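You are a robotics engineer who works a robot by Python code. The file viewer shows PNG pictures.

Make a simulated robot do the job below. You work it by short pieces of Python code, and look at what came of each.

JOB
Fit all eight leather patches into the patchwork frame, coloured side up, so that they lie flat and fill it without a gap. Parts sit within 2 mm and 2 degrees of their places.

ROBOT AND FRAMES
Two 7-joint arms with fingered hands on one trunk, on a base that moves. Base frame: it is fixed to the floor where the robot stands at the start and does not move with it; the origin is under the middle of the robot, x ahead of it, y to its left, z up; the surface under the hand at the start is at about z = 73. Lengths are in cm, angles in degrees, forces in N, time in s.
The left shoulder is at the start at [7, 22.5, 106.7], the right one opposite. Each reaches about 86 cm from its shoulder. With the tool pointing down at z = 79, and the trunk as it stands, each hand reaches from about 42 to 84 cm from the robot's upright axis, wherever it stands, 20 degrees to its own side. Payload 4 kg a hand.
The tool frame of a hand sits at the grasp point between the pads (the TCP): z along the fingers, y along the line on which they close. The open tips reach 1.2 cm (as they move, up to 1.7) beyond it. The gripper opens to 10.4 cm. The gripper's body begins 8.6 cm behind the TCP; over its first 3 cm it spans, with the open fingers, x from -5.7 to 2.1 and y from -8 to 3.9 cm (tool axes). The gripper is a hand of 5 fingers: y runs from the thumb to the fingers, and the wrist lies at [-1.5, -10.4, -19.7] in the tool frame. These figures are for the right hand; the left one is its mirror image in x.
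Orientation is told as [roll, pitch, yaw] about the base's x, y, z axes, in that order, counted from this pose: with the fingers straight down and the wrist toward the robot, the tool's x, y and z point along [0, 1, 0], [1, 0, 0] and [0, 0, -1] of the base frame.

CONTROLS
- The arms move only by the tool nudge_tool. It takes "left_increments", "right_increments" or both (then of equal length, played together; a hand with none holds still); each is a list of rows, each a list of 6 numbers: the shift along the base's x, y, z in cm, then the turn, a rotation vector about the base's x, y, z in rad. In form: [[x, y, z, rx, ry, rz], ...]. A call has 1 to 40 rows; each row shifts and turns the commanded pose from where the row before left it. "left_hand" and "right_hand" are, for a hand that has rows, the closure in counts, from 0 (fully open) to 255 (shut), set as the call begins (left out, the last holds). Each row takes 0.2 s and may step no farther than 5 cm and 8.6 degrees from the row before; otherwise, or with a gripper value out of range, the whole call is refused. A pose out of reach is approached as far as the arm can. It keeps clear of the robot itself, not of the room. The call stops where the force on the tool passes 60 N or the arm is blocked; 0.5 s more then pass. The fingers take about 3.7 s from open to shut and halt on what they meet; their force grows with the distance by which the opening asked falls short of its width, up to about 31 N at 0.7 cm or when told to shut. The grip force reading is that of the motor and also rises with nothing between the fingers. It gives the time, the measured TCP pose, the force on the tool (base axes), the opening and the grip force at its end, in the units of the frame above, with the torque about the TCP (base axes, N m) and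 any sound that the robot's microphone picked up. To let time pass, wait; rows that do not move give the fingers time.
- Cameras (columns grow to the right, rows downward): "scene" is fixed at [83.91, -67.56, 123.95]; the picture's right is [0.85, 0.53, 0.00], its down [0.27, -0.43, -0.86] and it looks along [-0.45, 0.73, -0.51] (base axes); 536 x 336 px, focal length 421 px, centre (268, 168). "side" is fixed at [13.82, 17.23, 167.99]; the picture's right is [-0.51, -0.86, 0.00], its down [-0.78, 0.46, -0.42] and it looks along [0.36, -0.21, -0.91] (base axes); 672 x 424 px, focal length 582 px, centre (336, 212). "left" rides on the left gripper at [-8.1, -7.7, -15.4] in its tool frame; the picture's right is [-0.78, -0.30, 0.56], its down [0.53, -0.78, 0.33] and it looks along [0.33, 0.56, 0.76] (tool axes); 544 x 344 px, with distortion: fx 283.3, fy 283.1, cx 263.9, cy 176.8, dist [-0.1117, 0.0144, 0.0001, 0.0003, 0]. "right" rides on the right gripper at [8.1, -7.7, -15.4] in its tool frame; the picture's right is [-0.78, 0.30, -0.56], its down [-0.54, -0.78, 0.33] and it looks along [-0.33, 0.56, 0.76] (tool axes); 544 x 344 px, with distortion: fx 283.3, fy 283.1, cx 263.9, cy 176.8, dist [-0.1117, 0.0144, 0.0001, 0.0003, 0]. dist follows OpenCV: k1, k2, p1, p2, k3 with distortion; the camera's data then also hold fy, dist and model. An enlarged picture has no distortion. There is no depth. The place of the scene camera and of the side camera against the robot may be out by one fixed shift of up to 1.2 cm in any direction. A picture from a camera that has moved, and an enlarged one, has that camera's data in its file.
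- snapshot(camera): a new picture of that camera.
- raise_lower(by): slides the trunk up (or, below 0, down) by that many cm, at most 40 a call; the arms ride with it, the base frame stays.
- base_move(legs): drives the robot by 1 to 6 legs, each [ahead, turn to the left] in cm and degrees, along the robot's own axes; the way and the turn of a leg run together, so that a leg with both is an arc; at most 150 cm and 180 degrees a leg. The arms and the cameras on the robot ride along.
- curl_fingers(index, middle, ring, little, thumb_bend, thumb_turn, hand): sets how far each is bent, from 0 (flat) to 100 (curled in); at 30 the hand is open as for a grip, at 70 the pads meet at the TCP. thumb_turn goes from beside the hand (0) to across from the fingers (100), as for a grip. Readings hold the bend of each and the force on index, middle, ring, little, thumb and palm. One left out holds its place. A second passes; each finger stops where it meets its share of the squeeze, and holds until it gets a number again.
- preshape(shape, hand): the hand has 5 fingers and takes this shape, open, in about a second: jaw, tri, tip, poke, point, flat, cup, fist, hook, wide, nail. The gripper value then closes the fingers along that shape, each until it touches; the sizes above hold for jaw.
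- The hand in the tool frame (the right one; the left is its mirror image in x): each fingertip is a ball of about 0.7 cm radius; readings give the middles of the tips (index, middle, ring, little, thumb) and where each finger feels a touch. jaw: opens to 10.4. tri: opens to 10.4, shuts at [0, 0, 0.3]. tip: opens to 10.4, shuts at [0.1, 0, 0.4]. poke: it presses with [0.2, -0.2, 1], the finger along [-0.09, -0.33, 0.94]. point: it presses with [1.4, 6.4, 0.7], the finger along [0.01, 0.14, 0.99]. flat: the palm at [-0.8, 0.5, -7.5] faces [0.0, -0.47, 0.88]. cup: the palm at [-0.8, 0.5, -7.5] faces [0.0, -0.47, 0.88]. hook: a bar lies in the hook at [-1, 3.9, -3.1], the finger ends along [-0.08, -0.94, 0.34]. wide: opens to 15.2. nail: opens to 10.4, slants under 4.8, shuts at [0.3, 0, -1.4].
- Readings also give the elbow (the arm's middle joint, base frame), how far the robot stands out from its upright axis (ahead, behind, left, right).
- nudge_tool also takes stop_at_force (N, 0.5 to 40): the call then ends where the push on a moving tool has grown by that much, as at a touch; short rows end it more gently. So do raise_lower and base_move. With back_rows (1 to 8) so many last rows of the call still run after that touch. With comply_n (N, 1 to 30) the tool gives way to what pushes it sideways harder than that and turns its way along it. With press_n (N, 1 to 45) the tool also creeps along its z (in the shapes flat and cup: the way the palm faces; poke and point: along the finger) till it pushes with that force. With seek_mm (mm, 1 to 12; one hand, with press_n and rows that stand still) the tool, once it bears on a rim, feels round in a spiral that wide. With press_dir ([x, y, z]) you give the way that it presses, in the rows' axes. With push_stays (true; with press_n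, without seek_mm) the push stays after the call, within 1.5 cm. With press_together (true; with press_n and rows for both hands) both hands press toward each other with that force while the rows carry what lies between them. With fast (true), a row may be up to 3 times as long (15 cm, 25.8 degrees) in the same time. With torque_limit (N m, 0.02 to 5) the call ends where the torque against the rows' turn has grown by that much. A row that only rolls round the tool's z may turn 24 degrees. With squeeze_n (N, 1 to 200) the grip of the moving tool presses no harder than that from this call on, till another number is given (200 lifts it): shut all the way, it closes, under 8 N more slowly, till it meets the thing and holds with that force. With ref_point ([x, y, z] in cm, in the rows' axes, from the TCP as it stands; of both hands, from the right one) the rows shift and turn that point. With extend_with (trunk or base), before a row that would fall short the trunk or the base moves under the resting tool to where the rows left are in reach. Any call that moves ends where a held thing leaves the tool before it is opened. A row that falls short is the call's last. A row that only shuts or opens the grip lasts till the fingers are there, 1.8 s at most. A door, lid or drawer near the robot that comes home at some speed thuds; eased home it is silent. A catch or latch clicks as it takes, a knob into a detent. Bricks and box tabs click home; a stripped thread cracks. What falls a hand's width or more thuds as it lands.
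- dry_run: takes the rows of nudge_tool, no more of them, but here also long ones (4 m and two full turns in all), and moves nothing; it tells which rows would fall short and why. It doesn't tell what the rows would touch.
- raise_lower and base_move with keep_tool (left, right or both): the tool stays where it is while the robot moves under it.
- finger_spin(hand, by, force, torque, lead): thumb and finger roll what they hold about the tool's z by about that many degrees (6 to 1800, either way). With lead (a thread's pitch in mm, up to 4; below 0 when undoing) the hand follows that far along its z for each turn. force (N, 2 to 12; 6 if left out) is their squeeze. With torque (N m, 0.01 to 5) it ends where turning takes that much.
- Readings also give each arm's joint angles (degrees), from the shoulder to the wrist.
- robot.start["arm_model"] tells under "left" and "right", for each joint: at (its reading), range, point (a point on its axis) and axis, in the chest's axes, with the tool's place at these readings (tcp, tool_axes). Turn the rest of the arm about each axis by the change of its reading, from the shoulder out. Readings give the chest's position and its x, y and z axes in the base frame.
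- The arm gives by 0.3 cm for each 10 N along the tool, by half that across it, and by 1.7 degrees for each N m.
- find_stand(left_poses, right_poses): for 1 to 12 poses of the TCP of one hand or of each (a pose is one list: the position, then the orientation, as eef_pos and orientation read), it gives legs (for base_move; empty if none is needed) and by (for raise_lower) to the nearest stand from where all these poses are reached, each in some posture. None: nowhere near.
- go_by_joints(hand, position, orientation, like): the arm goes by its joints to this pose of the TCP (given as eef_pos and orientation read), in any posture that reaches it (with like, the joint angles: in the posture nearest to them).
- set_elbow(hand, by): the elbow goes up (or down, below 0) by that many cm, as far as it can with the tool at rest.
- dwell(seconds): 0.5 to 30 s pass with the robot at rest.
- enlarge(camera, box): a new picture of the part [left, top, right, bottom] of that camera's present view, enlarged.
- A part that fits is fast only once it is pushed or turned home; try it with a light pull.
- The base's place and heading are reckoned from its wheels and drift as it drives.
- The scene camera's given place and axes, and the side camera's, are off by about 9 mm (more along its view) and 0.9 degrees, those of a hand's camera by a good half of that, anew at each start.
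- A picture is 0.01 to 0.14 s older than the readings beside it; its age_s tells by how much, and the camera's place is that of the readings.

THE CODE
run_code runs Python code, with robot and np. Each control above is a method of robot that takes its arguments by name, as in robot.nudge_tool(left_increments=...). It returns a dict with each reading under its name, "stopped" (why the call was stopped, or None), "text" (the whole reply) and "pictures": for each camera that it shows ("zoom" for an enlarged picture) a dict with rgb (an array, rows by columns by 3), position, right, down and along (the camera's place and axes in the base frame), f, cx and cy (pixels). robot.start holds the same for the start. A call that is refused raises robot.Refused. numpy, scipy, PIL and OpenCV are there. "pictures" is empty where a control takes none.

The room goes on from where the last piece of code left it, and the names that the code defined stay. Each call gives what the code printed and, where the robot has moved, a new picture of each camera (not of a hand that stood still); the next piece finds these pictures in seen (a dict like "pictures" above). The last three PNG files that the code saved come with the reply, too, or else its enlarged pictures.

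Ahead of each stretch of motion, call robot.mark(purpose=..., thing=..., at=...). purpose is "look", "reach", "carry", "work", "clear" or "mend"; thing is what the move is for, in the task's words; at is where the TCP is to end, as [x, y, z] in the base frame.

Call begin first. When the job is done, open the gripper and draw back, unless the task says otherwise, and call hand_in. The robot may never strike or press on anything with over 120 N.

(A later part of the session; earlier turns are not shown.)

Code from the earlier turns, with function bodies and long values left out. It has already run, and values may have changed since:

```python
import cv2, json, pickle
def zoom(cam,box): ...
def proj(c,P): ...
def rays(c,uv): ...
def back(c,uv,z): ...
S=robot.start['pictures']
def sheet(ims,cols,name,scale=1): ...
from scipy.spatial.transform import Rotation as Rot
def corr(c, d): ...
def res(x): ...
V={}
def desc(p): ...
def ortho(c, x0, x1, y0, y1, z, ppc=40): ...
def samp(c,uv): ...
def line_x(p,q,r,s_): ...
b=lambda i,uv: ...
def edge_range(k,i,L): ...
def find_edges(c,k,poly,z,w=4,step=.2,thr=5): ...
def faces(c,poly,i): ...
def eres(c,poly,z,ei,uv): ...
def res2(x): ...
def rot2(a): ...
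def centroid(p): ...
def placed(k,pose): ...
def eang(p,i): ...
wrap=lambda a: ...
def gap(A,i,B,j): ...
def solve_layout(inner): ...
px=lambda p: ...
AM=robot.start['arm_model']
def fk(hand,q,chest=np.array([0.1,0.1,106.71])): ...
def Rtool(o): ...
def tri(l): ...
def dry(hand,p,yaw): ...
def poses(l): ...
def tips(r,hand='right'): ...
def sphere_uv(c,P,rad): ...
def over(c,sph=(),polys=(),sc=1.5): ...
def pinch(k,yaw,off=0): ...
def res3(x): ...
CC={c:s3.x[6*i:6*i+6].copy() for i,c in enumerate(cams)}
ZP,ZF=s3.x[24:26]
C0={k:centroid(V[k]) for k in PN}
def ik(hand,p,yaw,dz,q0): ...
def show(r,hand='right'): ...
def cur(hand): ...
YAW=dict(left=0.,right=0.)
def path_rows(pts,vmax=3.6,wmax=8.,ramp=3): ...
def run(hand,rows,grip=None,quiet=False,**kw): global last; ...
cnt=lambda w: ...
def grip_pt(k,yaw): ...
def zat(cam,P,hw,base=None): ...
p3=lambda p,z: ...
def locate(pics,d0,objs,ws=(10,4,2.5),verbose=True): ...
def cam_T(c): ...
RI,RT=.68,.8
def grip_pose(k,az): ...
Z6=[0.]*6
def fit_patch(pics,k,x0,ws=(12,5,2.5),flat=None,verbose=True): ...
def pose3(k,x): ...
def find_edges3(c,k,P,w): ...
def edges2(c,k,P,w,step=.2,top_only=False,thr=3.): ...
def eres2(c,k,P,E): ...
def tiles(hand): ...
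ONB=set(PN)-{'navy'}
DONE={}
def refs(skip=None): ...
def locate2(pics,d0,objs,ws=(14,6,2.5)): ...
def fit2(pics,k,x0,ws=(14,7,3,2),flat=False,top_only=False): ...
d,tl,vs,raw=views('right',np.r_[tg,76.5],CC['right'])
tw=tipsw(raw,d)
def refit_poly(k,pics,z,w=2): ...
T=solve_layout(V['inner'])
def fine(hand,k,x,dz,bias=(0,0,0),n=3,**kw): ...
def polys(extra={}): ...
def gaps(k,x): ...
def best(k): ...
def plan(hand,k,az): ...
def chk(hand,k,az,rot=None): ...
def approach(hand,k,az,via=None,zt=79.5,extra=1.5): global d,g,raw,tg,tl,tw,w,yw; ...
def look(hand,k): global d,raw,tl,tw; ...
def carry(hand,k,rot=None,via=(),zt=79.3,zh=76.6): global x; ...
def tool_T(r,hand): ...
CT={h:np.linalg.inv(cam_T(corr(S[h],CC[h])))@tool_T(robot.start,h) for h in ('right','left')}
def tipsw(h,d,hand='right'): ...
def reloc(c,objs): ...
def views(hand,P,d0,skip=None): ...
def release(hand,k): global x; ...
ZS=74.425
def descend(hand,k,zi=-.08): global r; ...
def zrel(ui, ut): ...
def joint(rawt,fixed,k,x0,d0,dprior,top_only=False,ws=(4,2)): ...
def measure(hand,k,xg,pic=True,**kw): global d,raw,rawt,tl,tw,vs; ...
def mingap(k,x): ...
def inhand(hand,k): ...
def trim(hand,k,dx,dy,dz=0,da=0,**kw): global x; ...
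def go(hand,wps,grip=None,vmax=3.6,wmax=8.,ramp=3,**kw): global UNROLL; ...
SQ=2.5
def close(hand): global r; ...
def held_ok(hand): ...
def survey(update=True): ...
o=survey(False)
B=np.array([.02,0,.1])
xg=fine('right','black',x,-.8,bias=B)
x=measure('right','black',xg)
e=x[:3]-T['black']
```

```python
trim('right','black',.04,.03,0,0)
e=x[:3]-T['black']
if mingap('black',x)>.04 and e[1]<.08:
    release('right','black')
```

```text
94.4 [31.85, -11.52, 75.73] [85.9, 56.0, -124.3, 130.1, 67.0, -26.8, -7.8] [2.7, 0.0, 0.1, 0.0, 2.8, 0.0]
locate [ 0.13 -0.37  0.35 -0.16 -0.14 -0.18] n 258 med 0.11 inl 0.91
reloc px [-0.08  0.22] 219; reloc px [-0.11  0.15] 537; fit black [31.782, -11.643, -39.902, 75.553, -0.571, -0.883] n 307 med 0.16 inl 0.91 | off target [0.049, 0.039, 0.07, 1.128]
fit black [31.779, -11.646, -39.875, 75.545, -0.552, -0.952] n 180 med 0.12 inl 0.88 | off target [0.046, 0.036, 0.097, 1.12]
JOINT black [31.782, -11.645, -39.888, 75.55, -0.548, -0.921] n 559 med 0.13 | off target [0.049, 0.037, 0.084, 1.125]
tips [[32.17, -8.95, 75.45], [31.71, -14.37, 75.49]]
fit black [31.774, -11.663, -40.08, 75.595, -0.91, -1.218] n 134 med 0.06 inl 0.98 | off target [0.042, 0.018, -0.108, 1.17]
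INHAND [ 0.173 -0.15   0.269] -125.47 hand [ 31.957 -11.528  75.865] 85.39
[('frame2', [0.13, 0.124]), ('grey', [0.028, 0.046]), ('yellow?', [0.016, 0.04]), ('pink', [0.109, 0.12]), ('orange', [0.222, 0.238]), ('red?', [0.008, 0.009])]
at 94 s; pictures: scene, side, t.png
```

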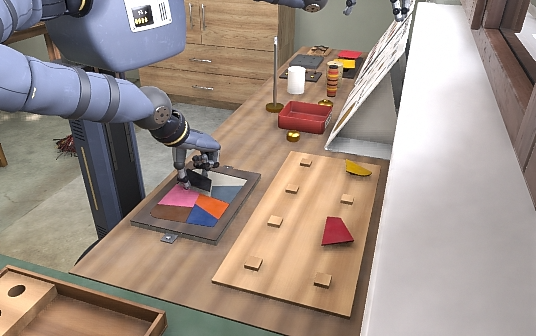

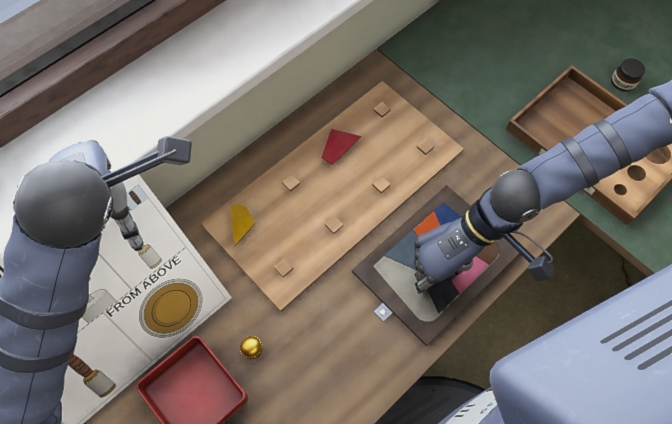

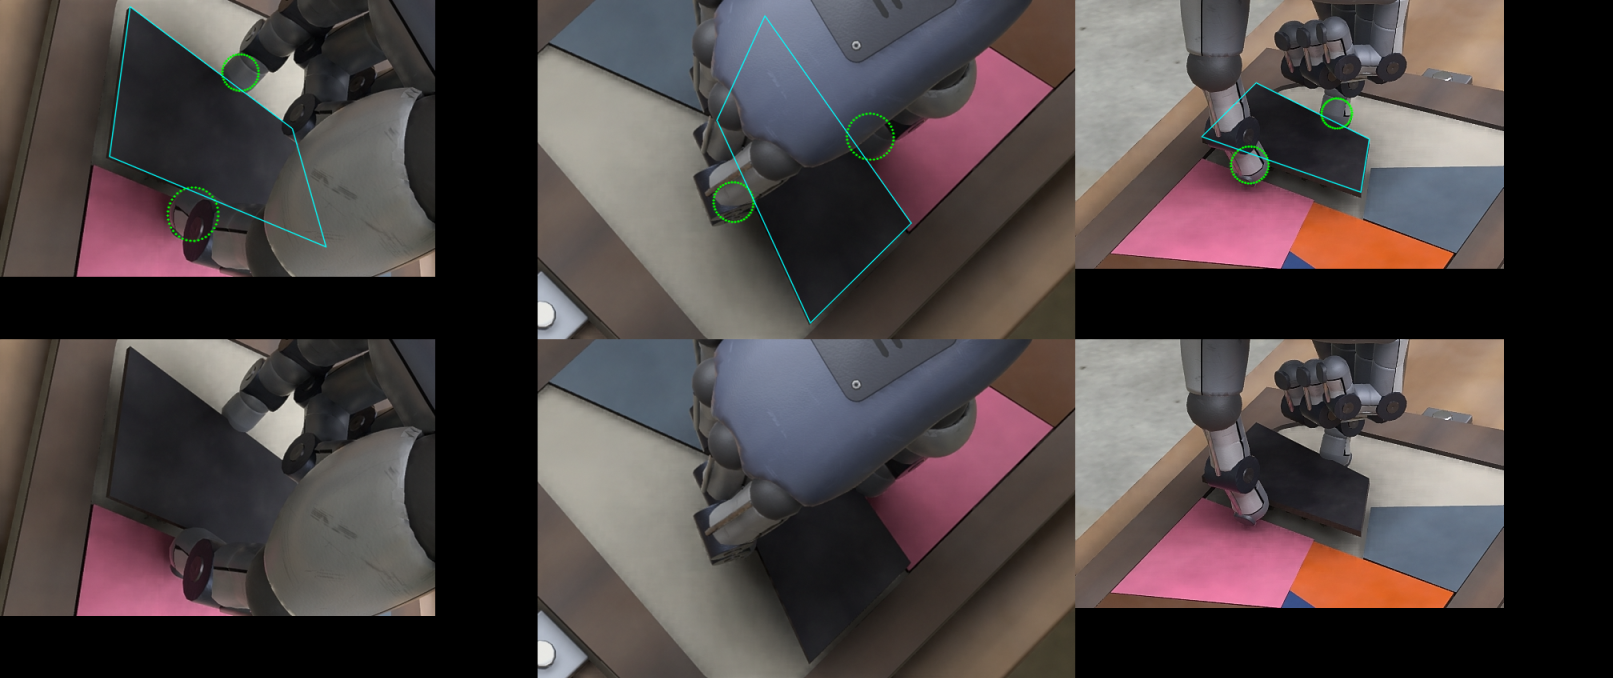

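```python
release('right','black')
```

```text
95.9 5.15 [0.0, 0.0, 0.1, 0.0, 0.1, 0.0] []
locate [ 0.12 -0.38  0.37 -0.14 -0.13 -0.24] n 259 med 0.19 inl 0.83
reloc px [-0.    0.01] 229; reloc px [-0.05  0.37] 600; fit black [31.678, -11.699, -40.277, 74.434, -0.307, 0.092] n 236 med 0.05 inl 0.94 | off target [-0.055, -0.017, -0.305, 0.009]
fit black [31.698, -11.705, -40.336, 74.437, -0.303, 0.117] n 115 med 0.17 inl 0.85 | off target [-0.034, -0.023, -0.364, 0.012]
JOINT black [31.679, -11.701, -40.323, 74.435, -0.286, 0.072] n 487 med 0.11 | off target [-0.053, -0.02, -0.351, 0.01]
tips [[32.27, -8.17, 75.42], [31.69, -14.95, 75.47]]
shift in drop [-0.103 -0.057 -0.435]
[('frame2', [0.007, 0.04]), ('grey', [0.181, 0.17]), ('yellow?', [0.111, 0.076]), ('pink', [0.03, 0.089]), ('orange', [0.125, 0.158]), ('red?', [0.131, 0.129])]
at 96 s; pictures: scene, right, side, t.png
```

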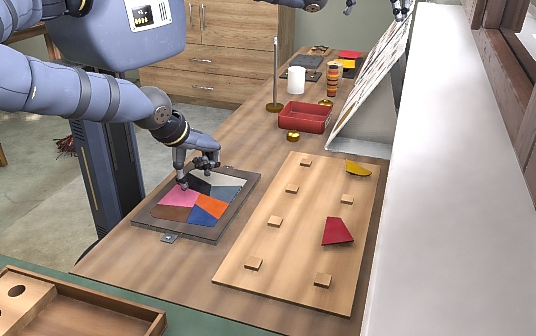

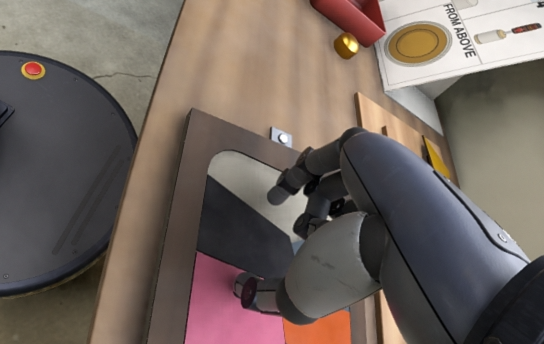

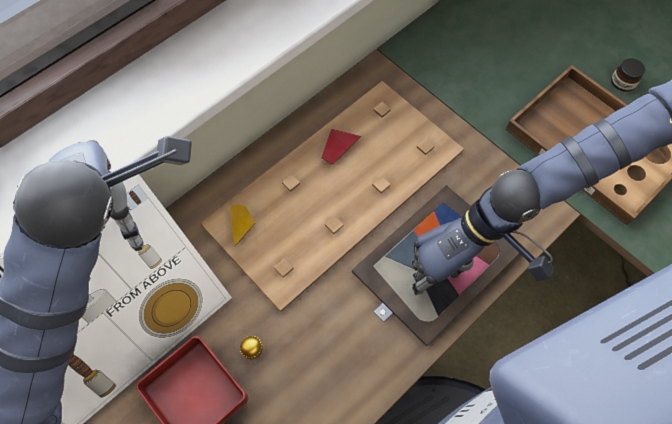

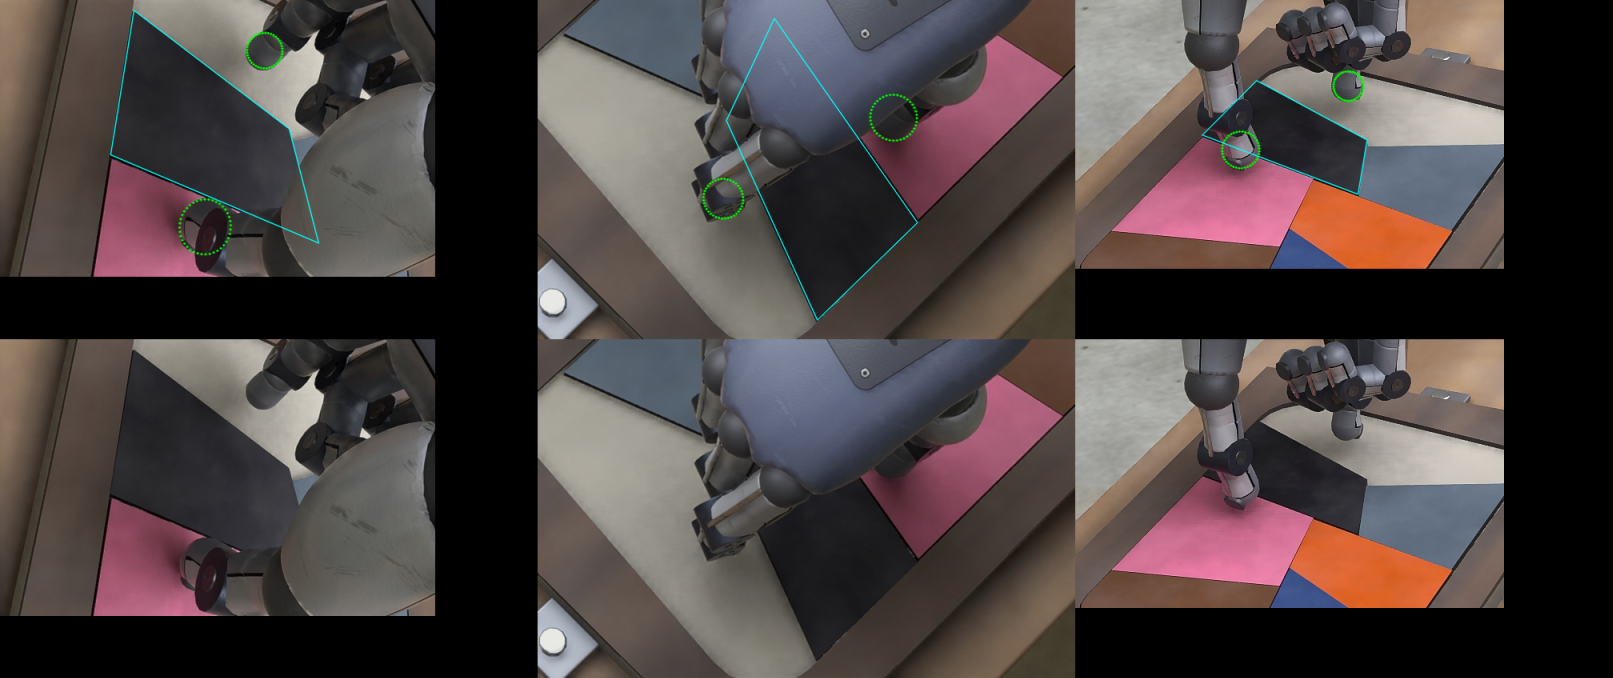

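```python
DONE['black']=np.r_[x[:3],ZS,0,0]
g,yw,w,tg=plan('left','yellow',8); print(g,yw,w,tg,pinch('yellow',8))
robot.mark(purpose='reach',thing='yellow leather patch',at=[float(g[0]),float(g[1]),75.3])
cl=cur('left'); cr=cur('right'); print(cl,cr)
rl=path_rows([cl,[53,13,104,2],[54,10.5,90,6],[*g,79.5,yw],[*g,77.2,yw]])
rr=path_rows([cr,cr+[0,0,7,0],[36,-36,89,60]],vmax=3)
m=max(len(rl),len(rr)); rl+=[Z6]*(m-len(rl)); rr+=[Z6]*(m-len(rr))
t=robot.dry_run(left_increments=rl,right_increments=rr)['text']; print(m,t)
if t.startswith('every'):
    last=robot.preshape(shape='tip',hand='left')
    last=robot.nudge_tool(left_increments=rl,right_increments=rr,left_hand=int(cnt(w+1.5))); YAW['left']=yw; YAW['right']=60; show(last,'left'); show(last)
    look('left','yellow'); sp=[(tw[0],RI),(tw[1],RT)]; print(tips(last,'left')[[0,4]])
    LV=[corr(zat('left',tw[0],45),d),corr(zat('left',tw[1],45),d),corr(zat('side',np.r_[g,77],56,S['side']),CC['side']),corr(zat('scene',np.r_[g,77],40,S['scene']),CC['scene'])]
    sheet([over(c,sp,[p3(V['yellow'],ZP)],sc) for c,sc in zip(LV,(1.5,1.5,1.2,1.5))],2,'t.png')
```

```text
[59.41667363 11.41682496] 9.125992365639718 5.791597801753973 [30.00559268 -7.65180496] [(0, np.float64(3.37), np.float64(0.04), np.float64(2.66), np.float64(-5.3)), (2, np.float64(2.45), np.float64(1.79), np.float64(3.75), np.float64(14.9))]
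[5.366e+01 2.567e+01 1.055e+02 1.000e-01] [ 31.85 -11.52  75.74  85.4 ]
14 every row is in reach
left fingertips at the last pose, as now bent (base frame): [[65.1, 11.7, 76.9], [65.0, 13.3, 76.8], [64.8, 15.0, 77.2], [64.3, 16.5, 79.1], [53.5, 10.4, 77.0]]
right fingertips at the last pose, as now bent (base frame): [[37.6, -33.2, 88.6], [36.5, -36.9, 93.7], [37.7, -37.9, 94.6], [38.7, -38.6, 95.2], [34.2, -39.0, 88.7]]
t 100.0 stop None {'eef_pos': [59.23, 11.26, 77.07], 'orientation': [-0.2, 0.1, 9.2], 'ft_force': [0.4, 0.0, 0.1], 'ft_torque': [-0.01, 0.0, 0.0], 'opening': 7.1, 'grasp_force': 0.0, 'shape': 'tip', 'bend': [42.0, 93.0, 95.0, 96.0, 42.0, 100.0], 'finger forces': [0.0, 0.0, 0.0, 0.0, 0.1, 0.0], 'fingertips': [[-0.05, 4.25, 0.45], [0.91, -0.43, -4.71], [2.52, -0.72, -5.47], [3.73, -0.8, -6.19], [0.01, -4.41, 0.26]], 'joint angles': [56.6, 29.7, -72.6, 95.3, 26.7, -79.5, 72.5], 'elbow': [31.93, 37.38, 96.79]} chest [-0.05, -0.05, 112.52]
["left joints allow a turn about the tool's z of: [150.0, -130.0]", "right joints allow a turn about the tool's z of: [60.0, -170.0]"]
t 100.0 stop None {'eef_pos': [35.92, -35.96, 88.98], 'orientation': [-0.1, -0.3, 59.5], 'ft_force': [-0.3, -0.5, 0.6], 'ft_torque': [-0.01, 0.01, -0.01], 'opening': 5.15, 'grasp_force': 0.1, 'shape': 'tip', 'bend': [50.0, 93.0, 95.0, 96.0, 50.0, 100.0], 'finger forces': [0.0, 0.0, 0.0, 0.0, 0.1, 0.0], 'fingertips': [[-0.03, 3.34, 0.44], [-0.93, -0.46, -4.75], [-2.59, -0.74, -5.48], [-3.55, -0.72, -6.21], [0.01, -3.46, 0.39]], 'joint angles': [105.2, 102.0, -110.7, 122.6, 110.1, -58.8, -46.2], 'elbow': [2.36, -55.29, 110.42]} chest [-0.05, -0.05, 112.52]
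["left joints allow a turn about the tool's z of: [150.0, -130.0]", "right joints allow a turn about the tool's z of: [60.0, -170.0]"]
locate [-0.48 -0.47  0.56  0.23 -0.01 -0.07] n 100 med 0.12 inl 0.91
tips [[63.5, 12.06, 76.59], [54.94, 10.74, 76.83]] off [-0.19 -0.02] -0.34
[[63.4327929  11.88846139 76.61276031]
 [54.874834   10.56382788 76.81766397]]
at 100 s; pictures: scene, right, left, side, t.png
```

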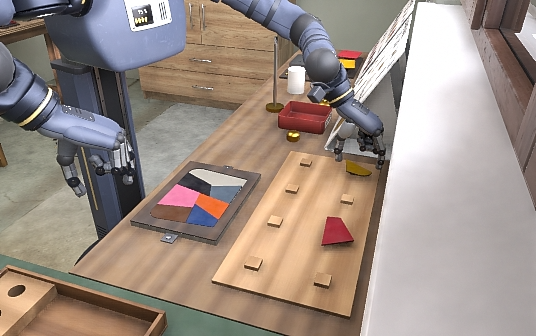

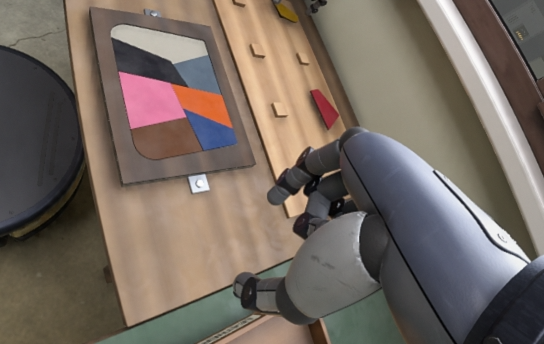

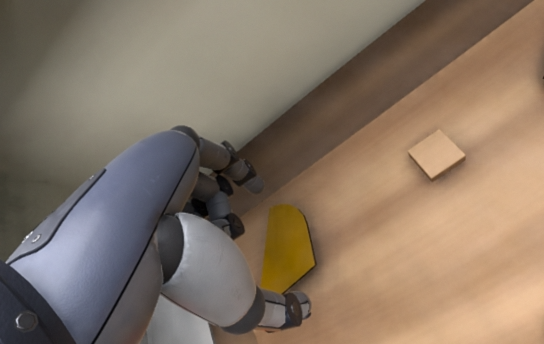

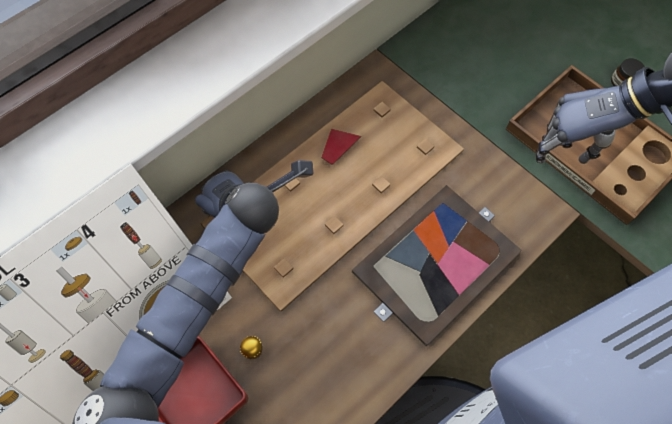

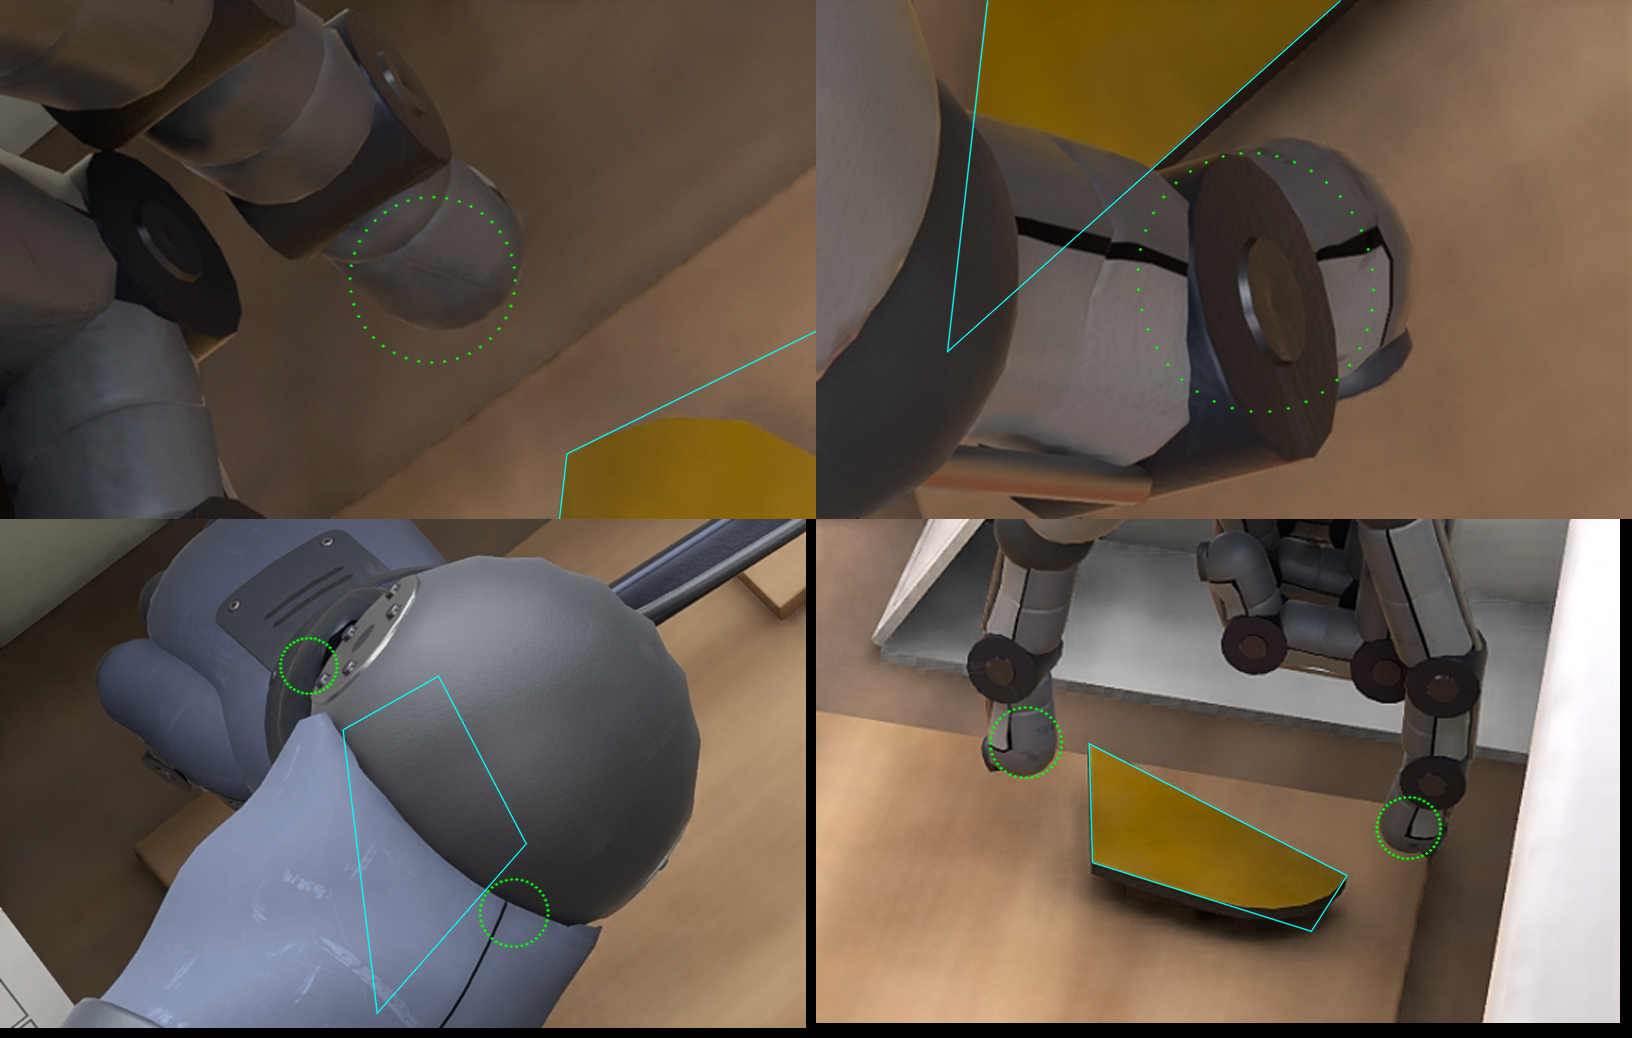

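```python
ti=tri([(LV[0],(441/1.5,245/1.5)),(LV[3],(594/1.5,304/1.5))]); tt=tri([(LV[1],(475/1.5,268/1.5)),(LV[3],(205/1.5,223/1.5))])
print(ti,tt,ti-tw[0],tt-tw[1],np.linalg.norm(ti-tt))
for c,P,uv in ((LV[0],ti,(441,245)),(LV[3],ti,(594,304)),(LV[1],tt,(475,268)),(LV[3],tt,(205,223))): print((proj(c,P)[0]*1.5-uv).round(1))
M=cam_T(corr(raw,d))@CT['left']; M[:3,3]+=(ti+tt)/2-tw.mean(0); CT['left']=np.linalg.inv(cam_T(corr(raw,d)))@M
tw=tipsw(raw,d,'left'); print(tw); sp=[(tw[0],RI),(tw[1],RT)]
rt=tiles('right'); dR=locate2(rt,CC['right'],refs())
sheet([over(c,sp,[p3(V['yellow'],ZP)],1.) for c in (LV[0],LV[1],LV[3])],3,'t.png')
o=survey(False)
for k in DONE: fit2([corr(c,dR) for c in rt],k,DONE[k],ws=(3,2),top_only=True,flat=True)
```

```text
[63.58351759 11.75007522 76.89630451] [54.95452882 10.35522003 77.03342978] [ 0.08192228 -0.31193807  0.30511875] [ 0.01033452 -0.38450924  0.20192582] 8.742074787981574
[-0.7 -0.4]
[-0.2  0.2]
[-1.2 -1.2]
[-0.5  0.1]
[[63.54772371 11.71378964 76.84470805]
 [54.9903227  10.39150562 77.08502625]]
locate [ 0.05 -0.38  0.4  -0.26 -0.17 -0.04] n 1008 med 0.13 inl 0.9
fit navy [40.129, -20.119, -74.454, 74.424, 0.026, 0.058] n 167 med 0.11 inl 0.8 | off target [0.003, 0.001, 0.527, -0.001]
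fit brown [34.249, -22.112, -140.034, 74.443, 0.67, 0.236] n 179 med 0.06 inl 1.0 | off target [0.006, -0.006, -0.112, 0.018]
fit pink [32.284, -17.062, 30.001, 74.429, -0.025, -0.11] n 252 med 0.13 inl 1.0 | off target [0.003, -0.033, -0.064, 0.004]
fit orange [39.415, -16.039, 120.43, 74.428, 0.031, -0.051] n 224 med 0.11 inl 1.0 | off target [0.012, -0.09, 0.416, 0.003]
fit grey [38.95, -11.109, 65.199, 74.443, -0.44, -0.139] n 214 med 0.17 inl 0.99 | off target [-0.067, -0.133, 0.177, 0.018]
fit black [31.729, -11.758, -40.218, 74.474, -0.325, 0.171] n 170 med 0.14 inl 0.98 | off target [-0.004, -0.076, -0.246, 0.049]
fit navy [40.15, -20.121, -74.537, 74.425, 0.0, 0.0] n 74 med 0.09 inl 1.0 | off target [0.025, -0.001, 0.444, -0.0]
fit brown [34.221, -22.06, -140.015, 74.425, -0.0, 0.0] n 82 med 0.02 inl 1.0 | off target [-0.023, 0.046, -0.093, 0.0]
fit pink [32.291, -17.055, 30.014, 74.425, -0.0, 0.0] n 213 med 0.12 inl 1.0 | off target [0.009, -0.025, -0.051, -0.0]
fit orange [39.412, -16.036, 120.417, 74.425, -0.0, 0.0] n 112 med 0.2 inl 0.98 | off target [0.009, -0.087, 0.402, -0.0]
fit grey [38.957, -11.109, 65.188, 74.425, -0.0, -0.0] n 110 med 0.1 inl 0.85 | off target [-0.06, -0.132, 0.165, -0.0]
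fit black [31.651, -11.68, -40.022, 74.425, -0.0, 0.0] n 170 med 0.26 inl 1.0 | off target [-0.082, 0.002, -0.05, -0.0]
at 100 s; pictures: t.png
```

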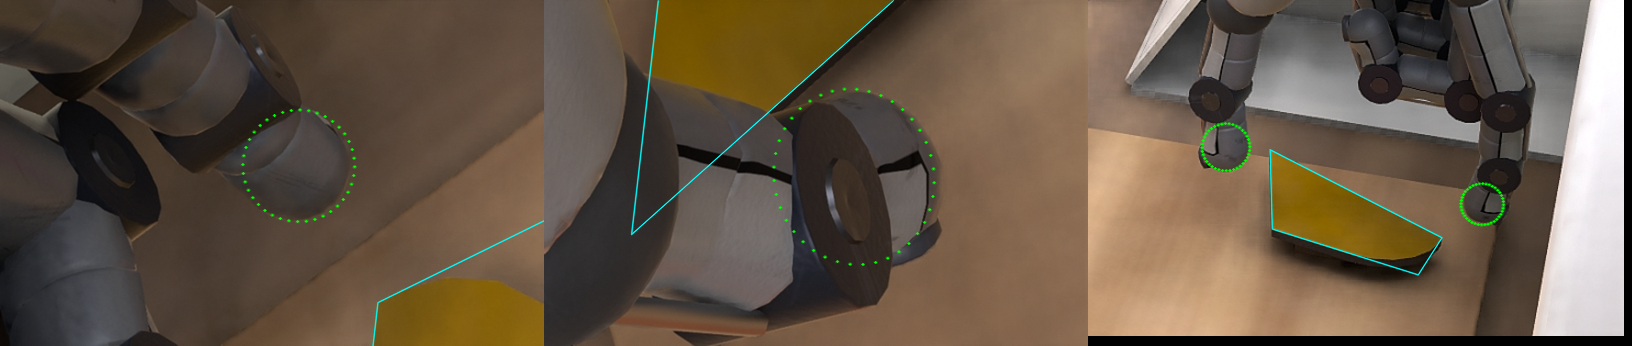

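```python
P=np.array([36,-11.5,ZS])
a=corr(zat('scene',P,30,S['scene']),CC['scene']); b_=corr(zat('side',P,45,S['side']),CC['side']); c=corr(zat('right',P,45),dR); c2=corr(zat('right',[29,-11.5,ZS],45),dR)
sheet([cv2.resize(v['rgb'],(900,570),interpolation=cv2.INTER_CUBIC) for v in (a,b_,c,c2)],2,'t.png')
allv=[a,b_,c,c2]+[corr(v,dR) for v in rt]
for k in ('grey','black','pink'): fit2(allv,k,np.r_[o[k][:3],ZS,0,0],ws=(4,3,2),top_only=True)
```

```text
fit grey [38.95, -11.11, 65.165, 74.44, -0.215, -0.226] n 405 med 0.15 inl 0.96 | off target [-0.067, -0.133, 0.143, 0.015]
fit black [31.69, -11.707, -40.213, 74.434, -0.126, 0.149] n 483 med 0.16 inl 0.98 | off target [-0.042, -0.025, -0.241, 0.009]
fit pink [32.281, -17.063, 29.993, 74.441, -0.181, 0.16] n 403 med 0.14 inl 1.0 | off target [-0.0, -0.034, -0.072, 0.016]
at 100 s; pictures: t.png
```

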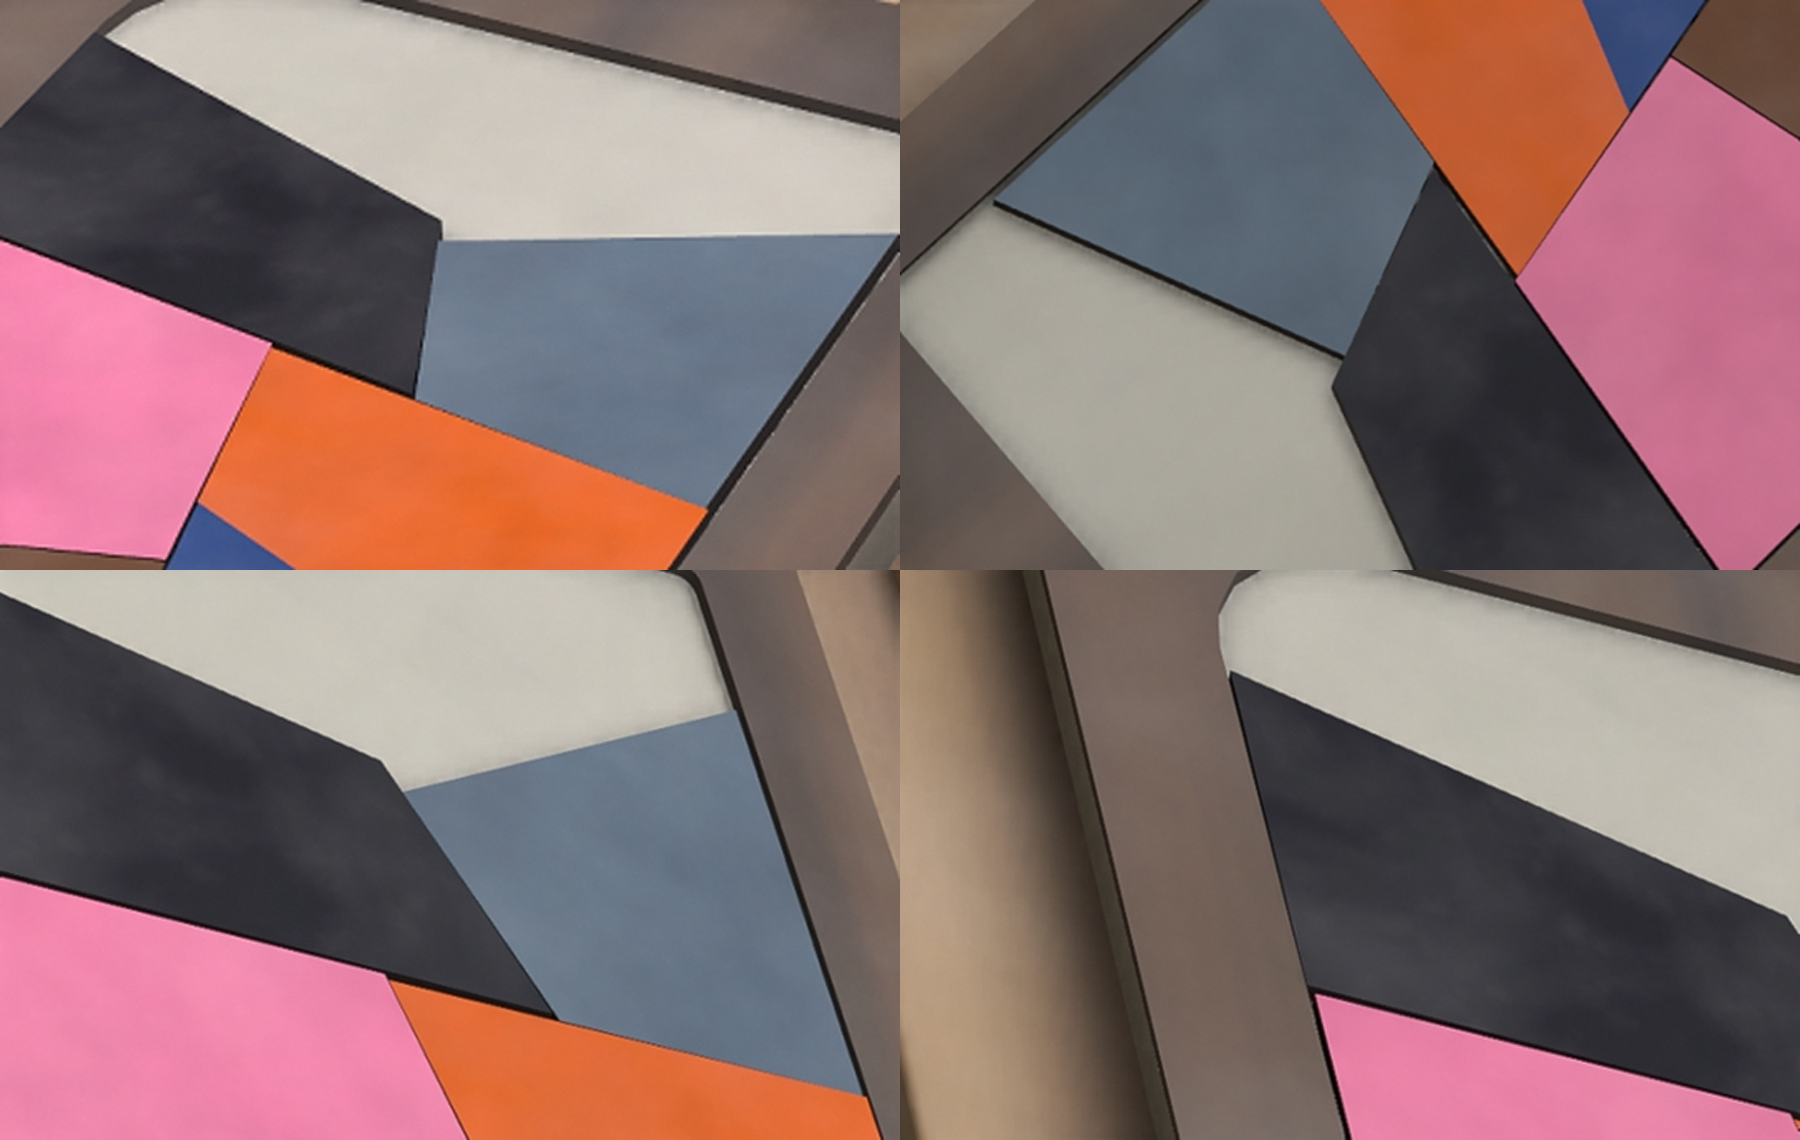

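```python
for k in ('navy','brown','pink','orange','grey'): DONE[k]=np.r_[o[k][:3],ZS,0,0]
DONE['black']=np.r_[31.687,-11.705,-40.25,ZS,0,0]
g=g+[0,-.04]
v=tw[0]-tw[1]; dd=np.r_[g-tw.mean(0)[:2],ZP-.14-tw[0,2],np.radians(wrap(yw+.4-np.degrees(np.arctan2(v[1],v[0]))))]; print(dd)
r=run('left',[[float(dd[0]*a),float(dd[1]*a),float(dd[2]*b),0.,0.,float(dd[3]*a)] for a,b in zip([.5,.35,.15],[.35,.4,.25])],quiet=True)
look('left','yellow'); sp=[(tw[0],RI),(tw[1],RT)]
sheet([over(corr(zat('left',np.r_[g,ZP],110),d),sp,[p3(V['yellow'],ZP)]),over(corr(zat('scene',np.r_[g,ZP],35,S['scene']),CC['scene']),sp,[p3(V['yellow'],ZP)])],2,'t.png')
```

```text
[ 0.14765043  0.32417733 -1.96839166  0.01295304]
locate [-0.5  -0.43  0.48  0.18 -0.05 -0.03] n 87 med 0.09 inl 0.95
tips [[63.69, 12.16, 74.95], [55.14, 10.76, 75.18]] off [-0.    0.08] 0.21
at 101 s; pictures: scene, left, side, t.png
```

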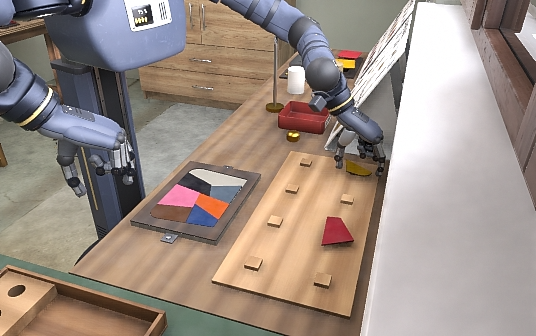

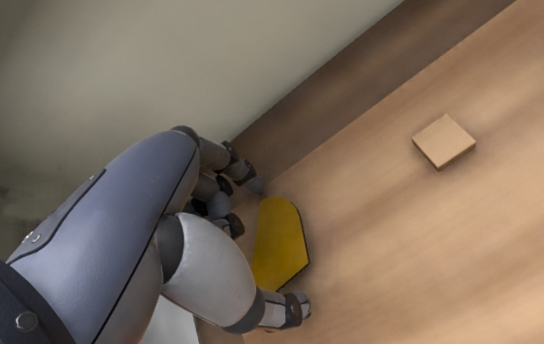

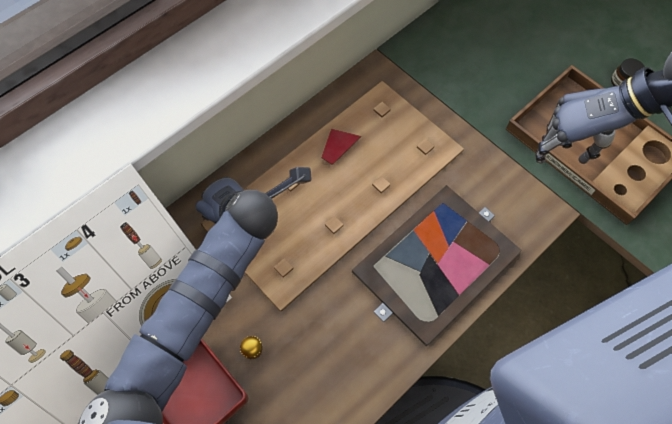

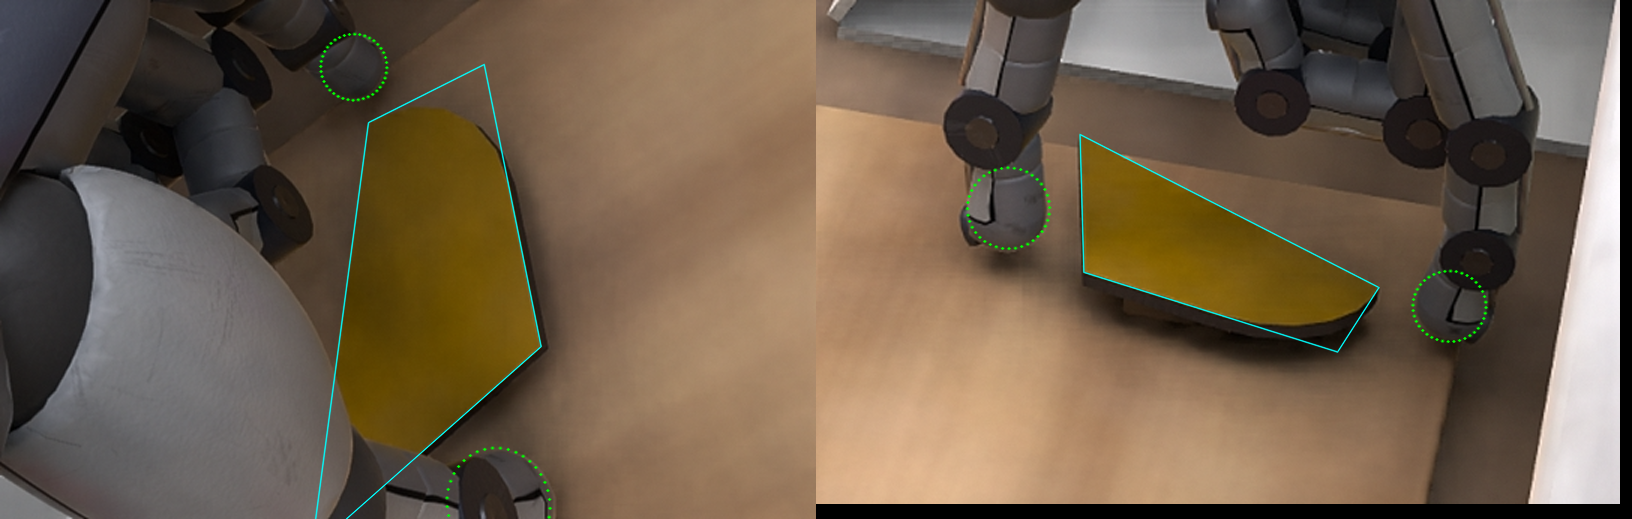

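```python
r=run('left',[[0,-.06,-.07,0,0,0],Z6,Z6,Z6,Z6],grip=255,squeeze_n=SQ); print(held_ok('left'))
ONB.discard('yellow')
fx=[corr(zat('scene',np.r_[g,ZP],45,S['scene']),CC['scene']),corr(zat('right',np.r_[g,ZP],45),dR)]
x=fit2(fx,'yellow',[*C0['yellow'],0,ZP,0,0],flat=True)
sheet([zat('left',np.r_[g,ZP],110)['rgb'],over(fx[0],[],[pose3('yellow',x)],1)],2,'t.png')
```

```text
t 102.8 stop None {'eef_pos': [59.46, 11.58, 75.11], 'orientation': [-0.1, 0.1, 9.6], 'ft_force': [0.6, 0.1, 0.2], 'mean force': [-0.31, 0.02, -0.09], 'ft_torque': [-0.02, 0.01, 0.0], 'opening': 5.43, 'grasp_force': 2.3, 'shape': 'tip', 'bend': [50.0, 96.0, 98.0, 99.0, 48.0, 100.0], 'finger forces': [2.1, 0.1, 0.0, 0.0, 2.2, 0.0], 'fingertips': [[-0.03, 3.32, 0.43], [0.99, -0.39, -5.2], [2.44, -0.61, -5.96], [3.62, -0.78, -6.48], [-0.03, -3.73, 0.31]], 'touch': [[0.07, 2.79, 0.42], None, None, None, [0.21, -3.11, 0.28]], 'joint angles': [54.8, 29.5, -73.1, 93.2, 24.9, -77.1, 73.0], 'elbow': [31.67, 37.09, 95.85]} chest [-0.05, -0.06, 112.52]
["left joints allow a turn about the tool's z of: [150.0, -120.0]"]
True
fit yellow [58.859, 11.564, -0.219, 75.016, -0.0, 0.0] n 130 med 0.28 inl 0.95 | off target [28.421, 19.216, 169.741, 0.591]
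at 103 s; pictures: scene, left, side, t.png
```

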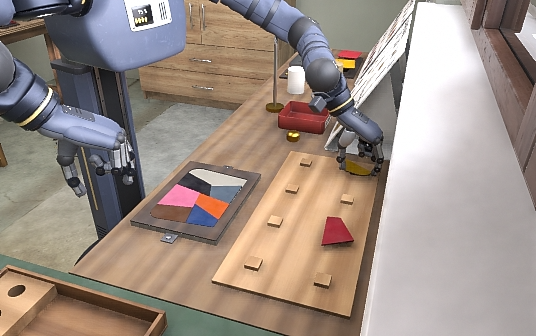

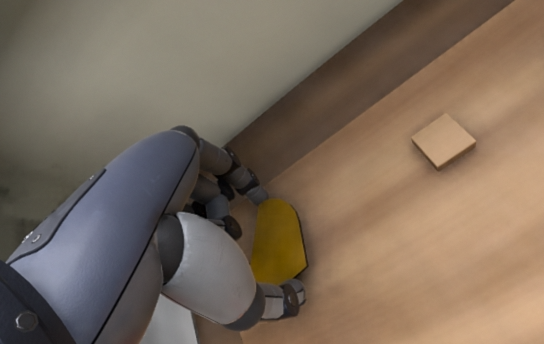

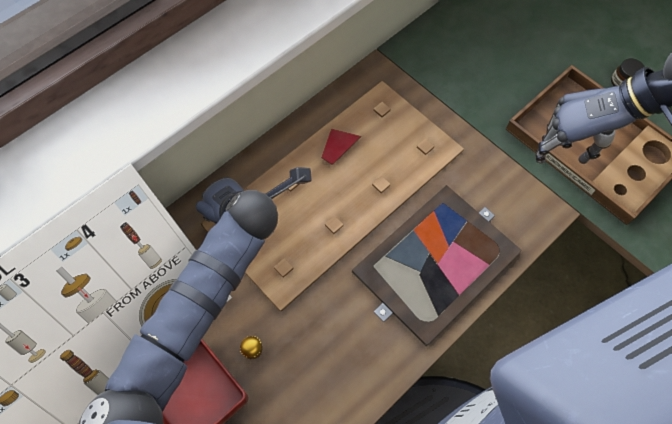

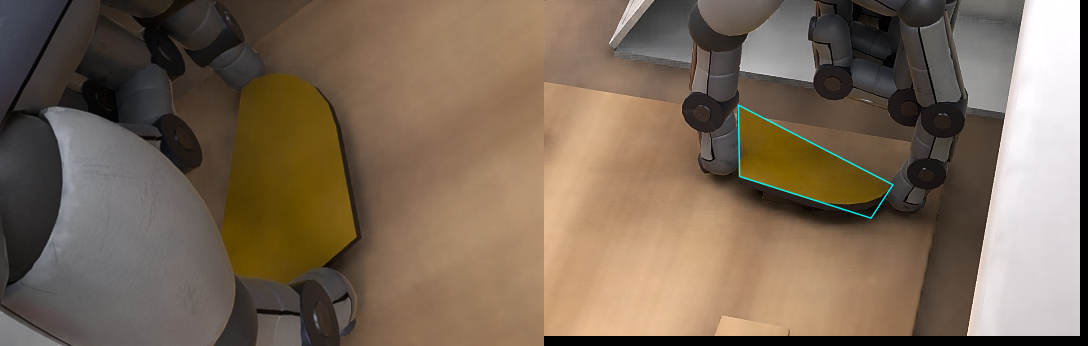

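```python
cS=corr(S['scene'],CC['scene']); base=back(cS,(274.5,105),74.2)[0]; r_=rays(cS,(276,37))[0]; t=np.linalg.norm((base-cS['position'])[:2])/np.linalg.norm(r_[:2]); print(base,cS['position']+t*r_)
q=np.array(last['left_joint angles'],float); lim=np.array(AM['left']['range']); c_=cur('left')
for s_ in np.linspace(0,1,41)[1:]:
    p=np.r_[c_[:2]*(1-s_)+tg*s_,78]; Rt=Rtool([0,0,c_[3]-170*s_])
    for _ in range(3):
        t_,R,pts,axs=fk('left',q,np.array([0,0,112.5])); J=np.r_[np.cross(axs,t_-pts).T,axs.T*20]
        q=q+np.degrees(np.linalg.pinv(J)@np.r_[p-t_,20*Rot.from_matrix(Rt@R.T).as_rotvec()])
    if round(s_*40)%5==0: print(q.round(),pts[3].round(1),pts[5].round(1))
```

```text
[23.2197383  35.95930233 74.2       ] [23.29189241 36.0010131  94.58107232]
[ 57.  35. -74. 104.  33. -70.  58.] [30.8 39.9 97.7] [45.9 12.8 97.7]
[ 58.  38. -77. 108.  42. -60.  40.] [30.2 41.5 98.7] [44.1 13.7 97.7]
[ 61.  39. -81. 109.  55. -52.  19.] [30.6 41.9 99.8] [43.5 13.7 97.7]
[ 64.  38. -85. 108.  71. -49.  -6.] [ 31.7  41.  100.7] [43.6 12.5 97.7]
[ 65.  33. -87. 106.  85. -53. -30.] [ 33.2  38.8 100.7] [43.8  9.8 97.7]
[ 66.  26. -88. 103.  94. -60. -49.] [ 34.8  35.4 100.3] [43.6  5.7 97.7]
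[ 67.  18. -89. 100. 100. -69. -64.] [36.4 30.8 99.9] [42.6  0.4 97.7]
[ 67.   8. -91.  95. 103. -78. -77.] [37.4 25.3 99.8] [40.4 -5.6 97.7]
at 103 s; pictures: none, as the robot has not moved
```

```python
now=robot.snapshot(camera='scene')['pictures']['scene']
a=zoom('scene',[220,0,340,125]); b_=zoom('side',[0,300,200,424])
crop=lambda im:cv2.resize(im[0:150,230:380],None,fx=3,fy=3,interpolation=cv2.INTER_CUBIC)
el=np.array(last['left_elbow']); sh=np.array([7,22.5,112.5])
sheet([crop(S['scene']['rgb']),crop(now['rgb']),over(corr(a,CC['scene']),[(el,5),(sh+.82*(el-sh),4.5)],sc=1.2),over(corr(b_,CC['side']),[(el,5),(sh+.82*(el-sh),4.5)],sc=1)],2,'t.png')
```

```text
at 103 s; pictures: t.png
```

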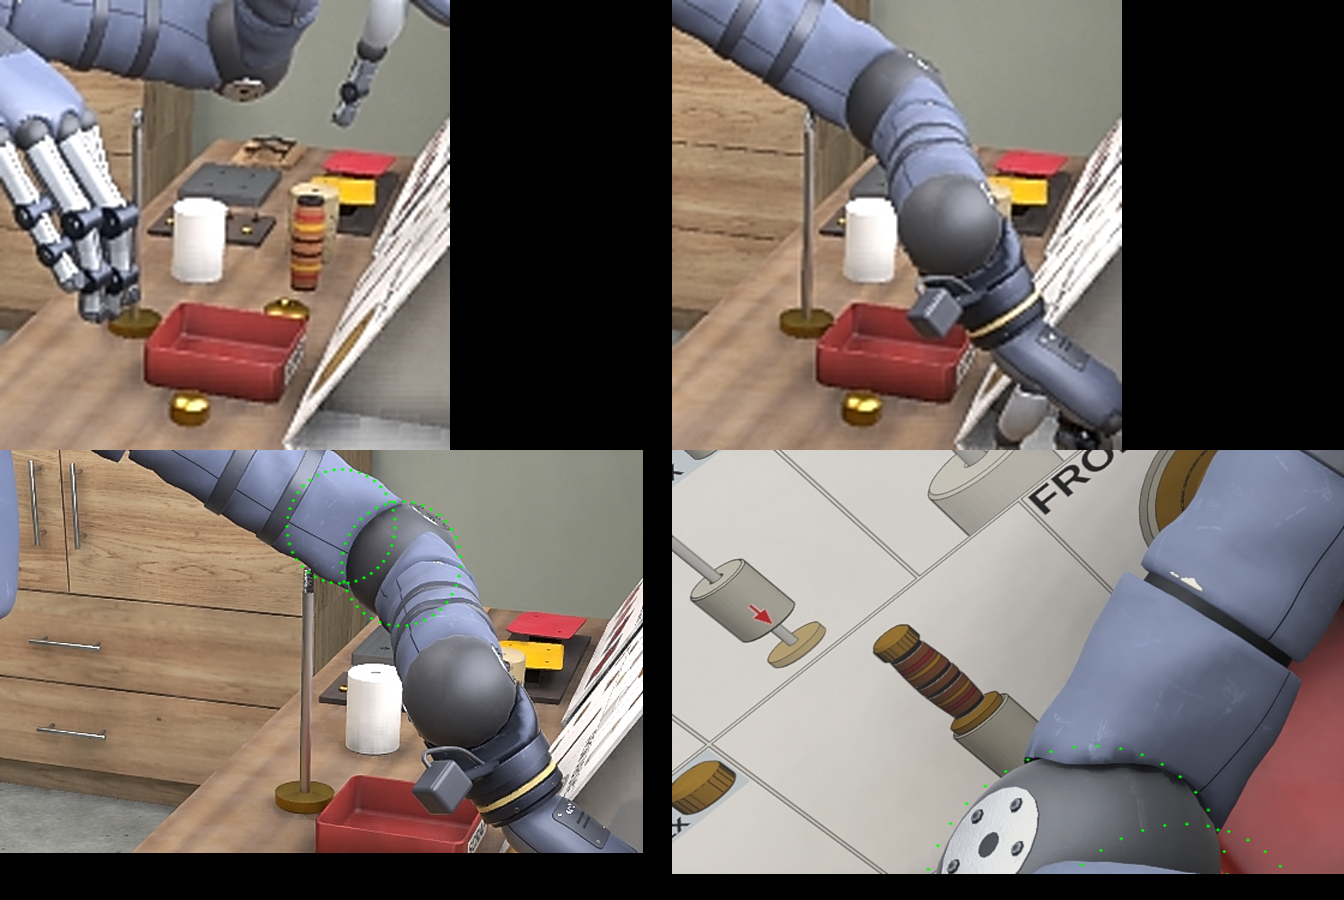

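```python
robot.mark(purpose='carry',thing='yellow leather patch',at=[float(tg[0]),float(tg[1]),75.6])
z0=last['left_eef_pos'][2]
r=run('left',[[0,0,.5,0,0,0],[0,0,1.1,0,0,0],[-.2,-.1,1.1,0,0,0],[-.3,-.2,.6,0,0,0]],quiet=True)
last=robot.set_elbow(hand='left',by=6); show(last,'left')
ROD=np.array([23.3,36,94.6])
def rodclear(el):
    u=(el-sh); t=np.clip((ROD-sh)@u/(u@u),0,1); return np.linalg.norm(sh+t*u-ROD)-5
print(rodclear(np.array(last['left_elbow'])),held_ok('left'))
```

```text
t 104.9 stop None {'eef_pos': [58.91, 11.3, 78.38], 'orientation': [-0.1, 0.0, 9.7], 'ft_force': [-0.6, 0.1, -0.3], 'ft_torque': [0.04, 0.02, 0.01], 'opening': 5.46, 'grasp_force': 2.5, 'shape': 'tip', 'bend': [50.0, 96.0, 98.0, 99.0, 48.0, 100.0], 'finger forces': [2.0, 0.0, 0.0, 0.1, 2.1, 0.0], 'fingertips': [[-0.03, 3.32, 0.43], [0.99, -0.39, -5.2], [2.44, -0.61, -5.96], [3.62, -0.78, -6.48], [-0.03, -3.73, 0.31]], 'touch': [[0.14, 2.78, 0.36], None, None, None, [0.18, -2.98, 0.31]], 'joint angles': [70.5, 32.1, -89.6, 97.2, 35.1, -75.3, 83.5], 'elbow': [34.55, 38.59, 103.37]} chest [-0.05, -0.07, 112.53]
6.967802770457126 True
at 105 s; pictures: scene, left, side
```

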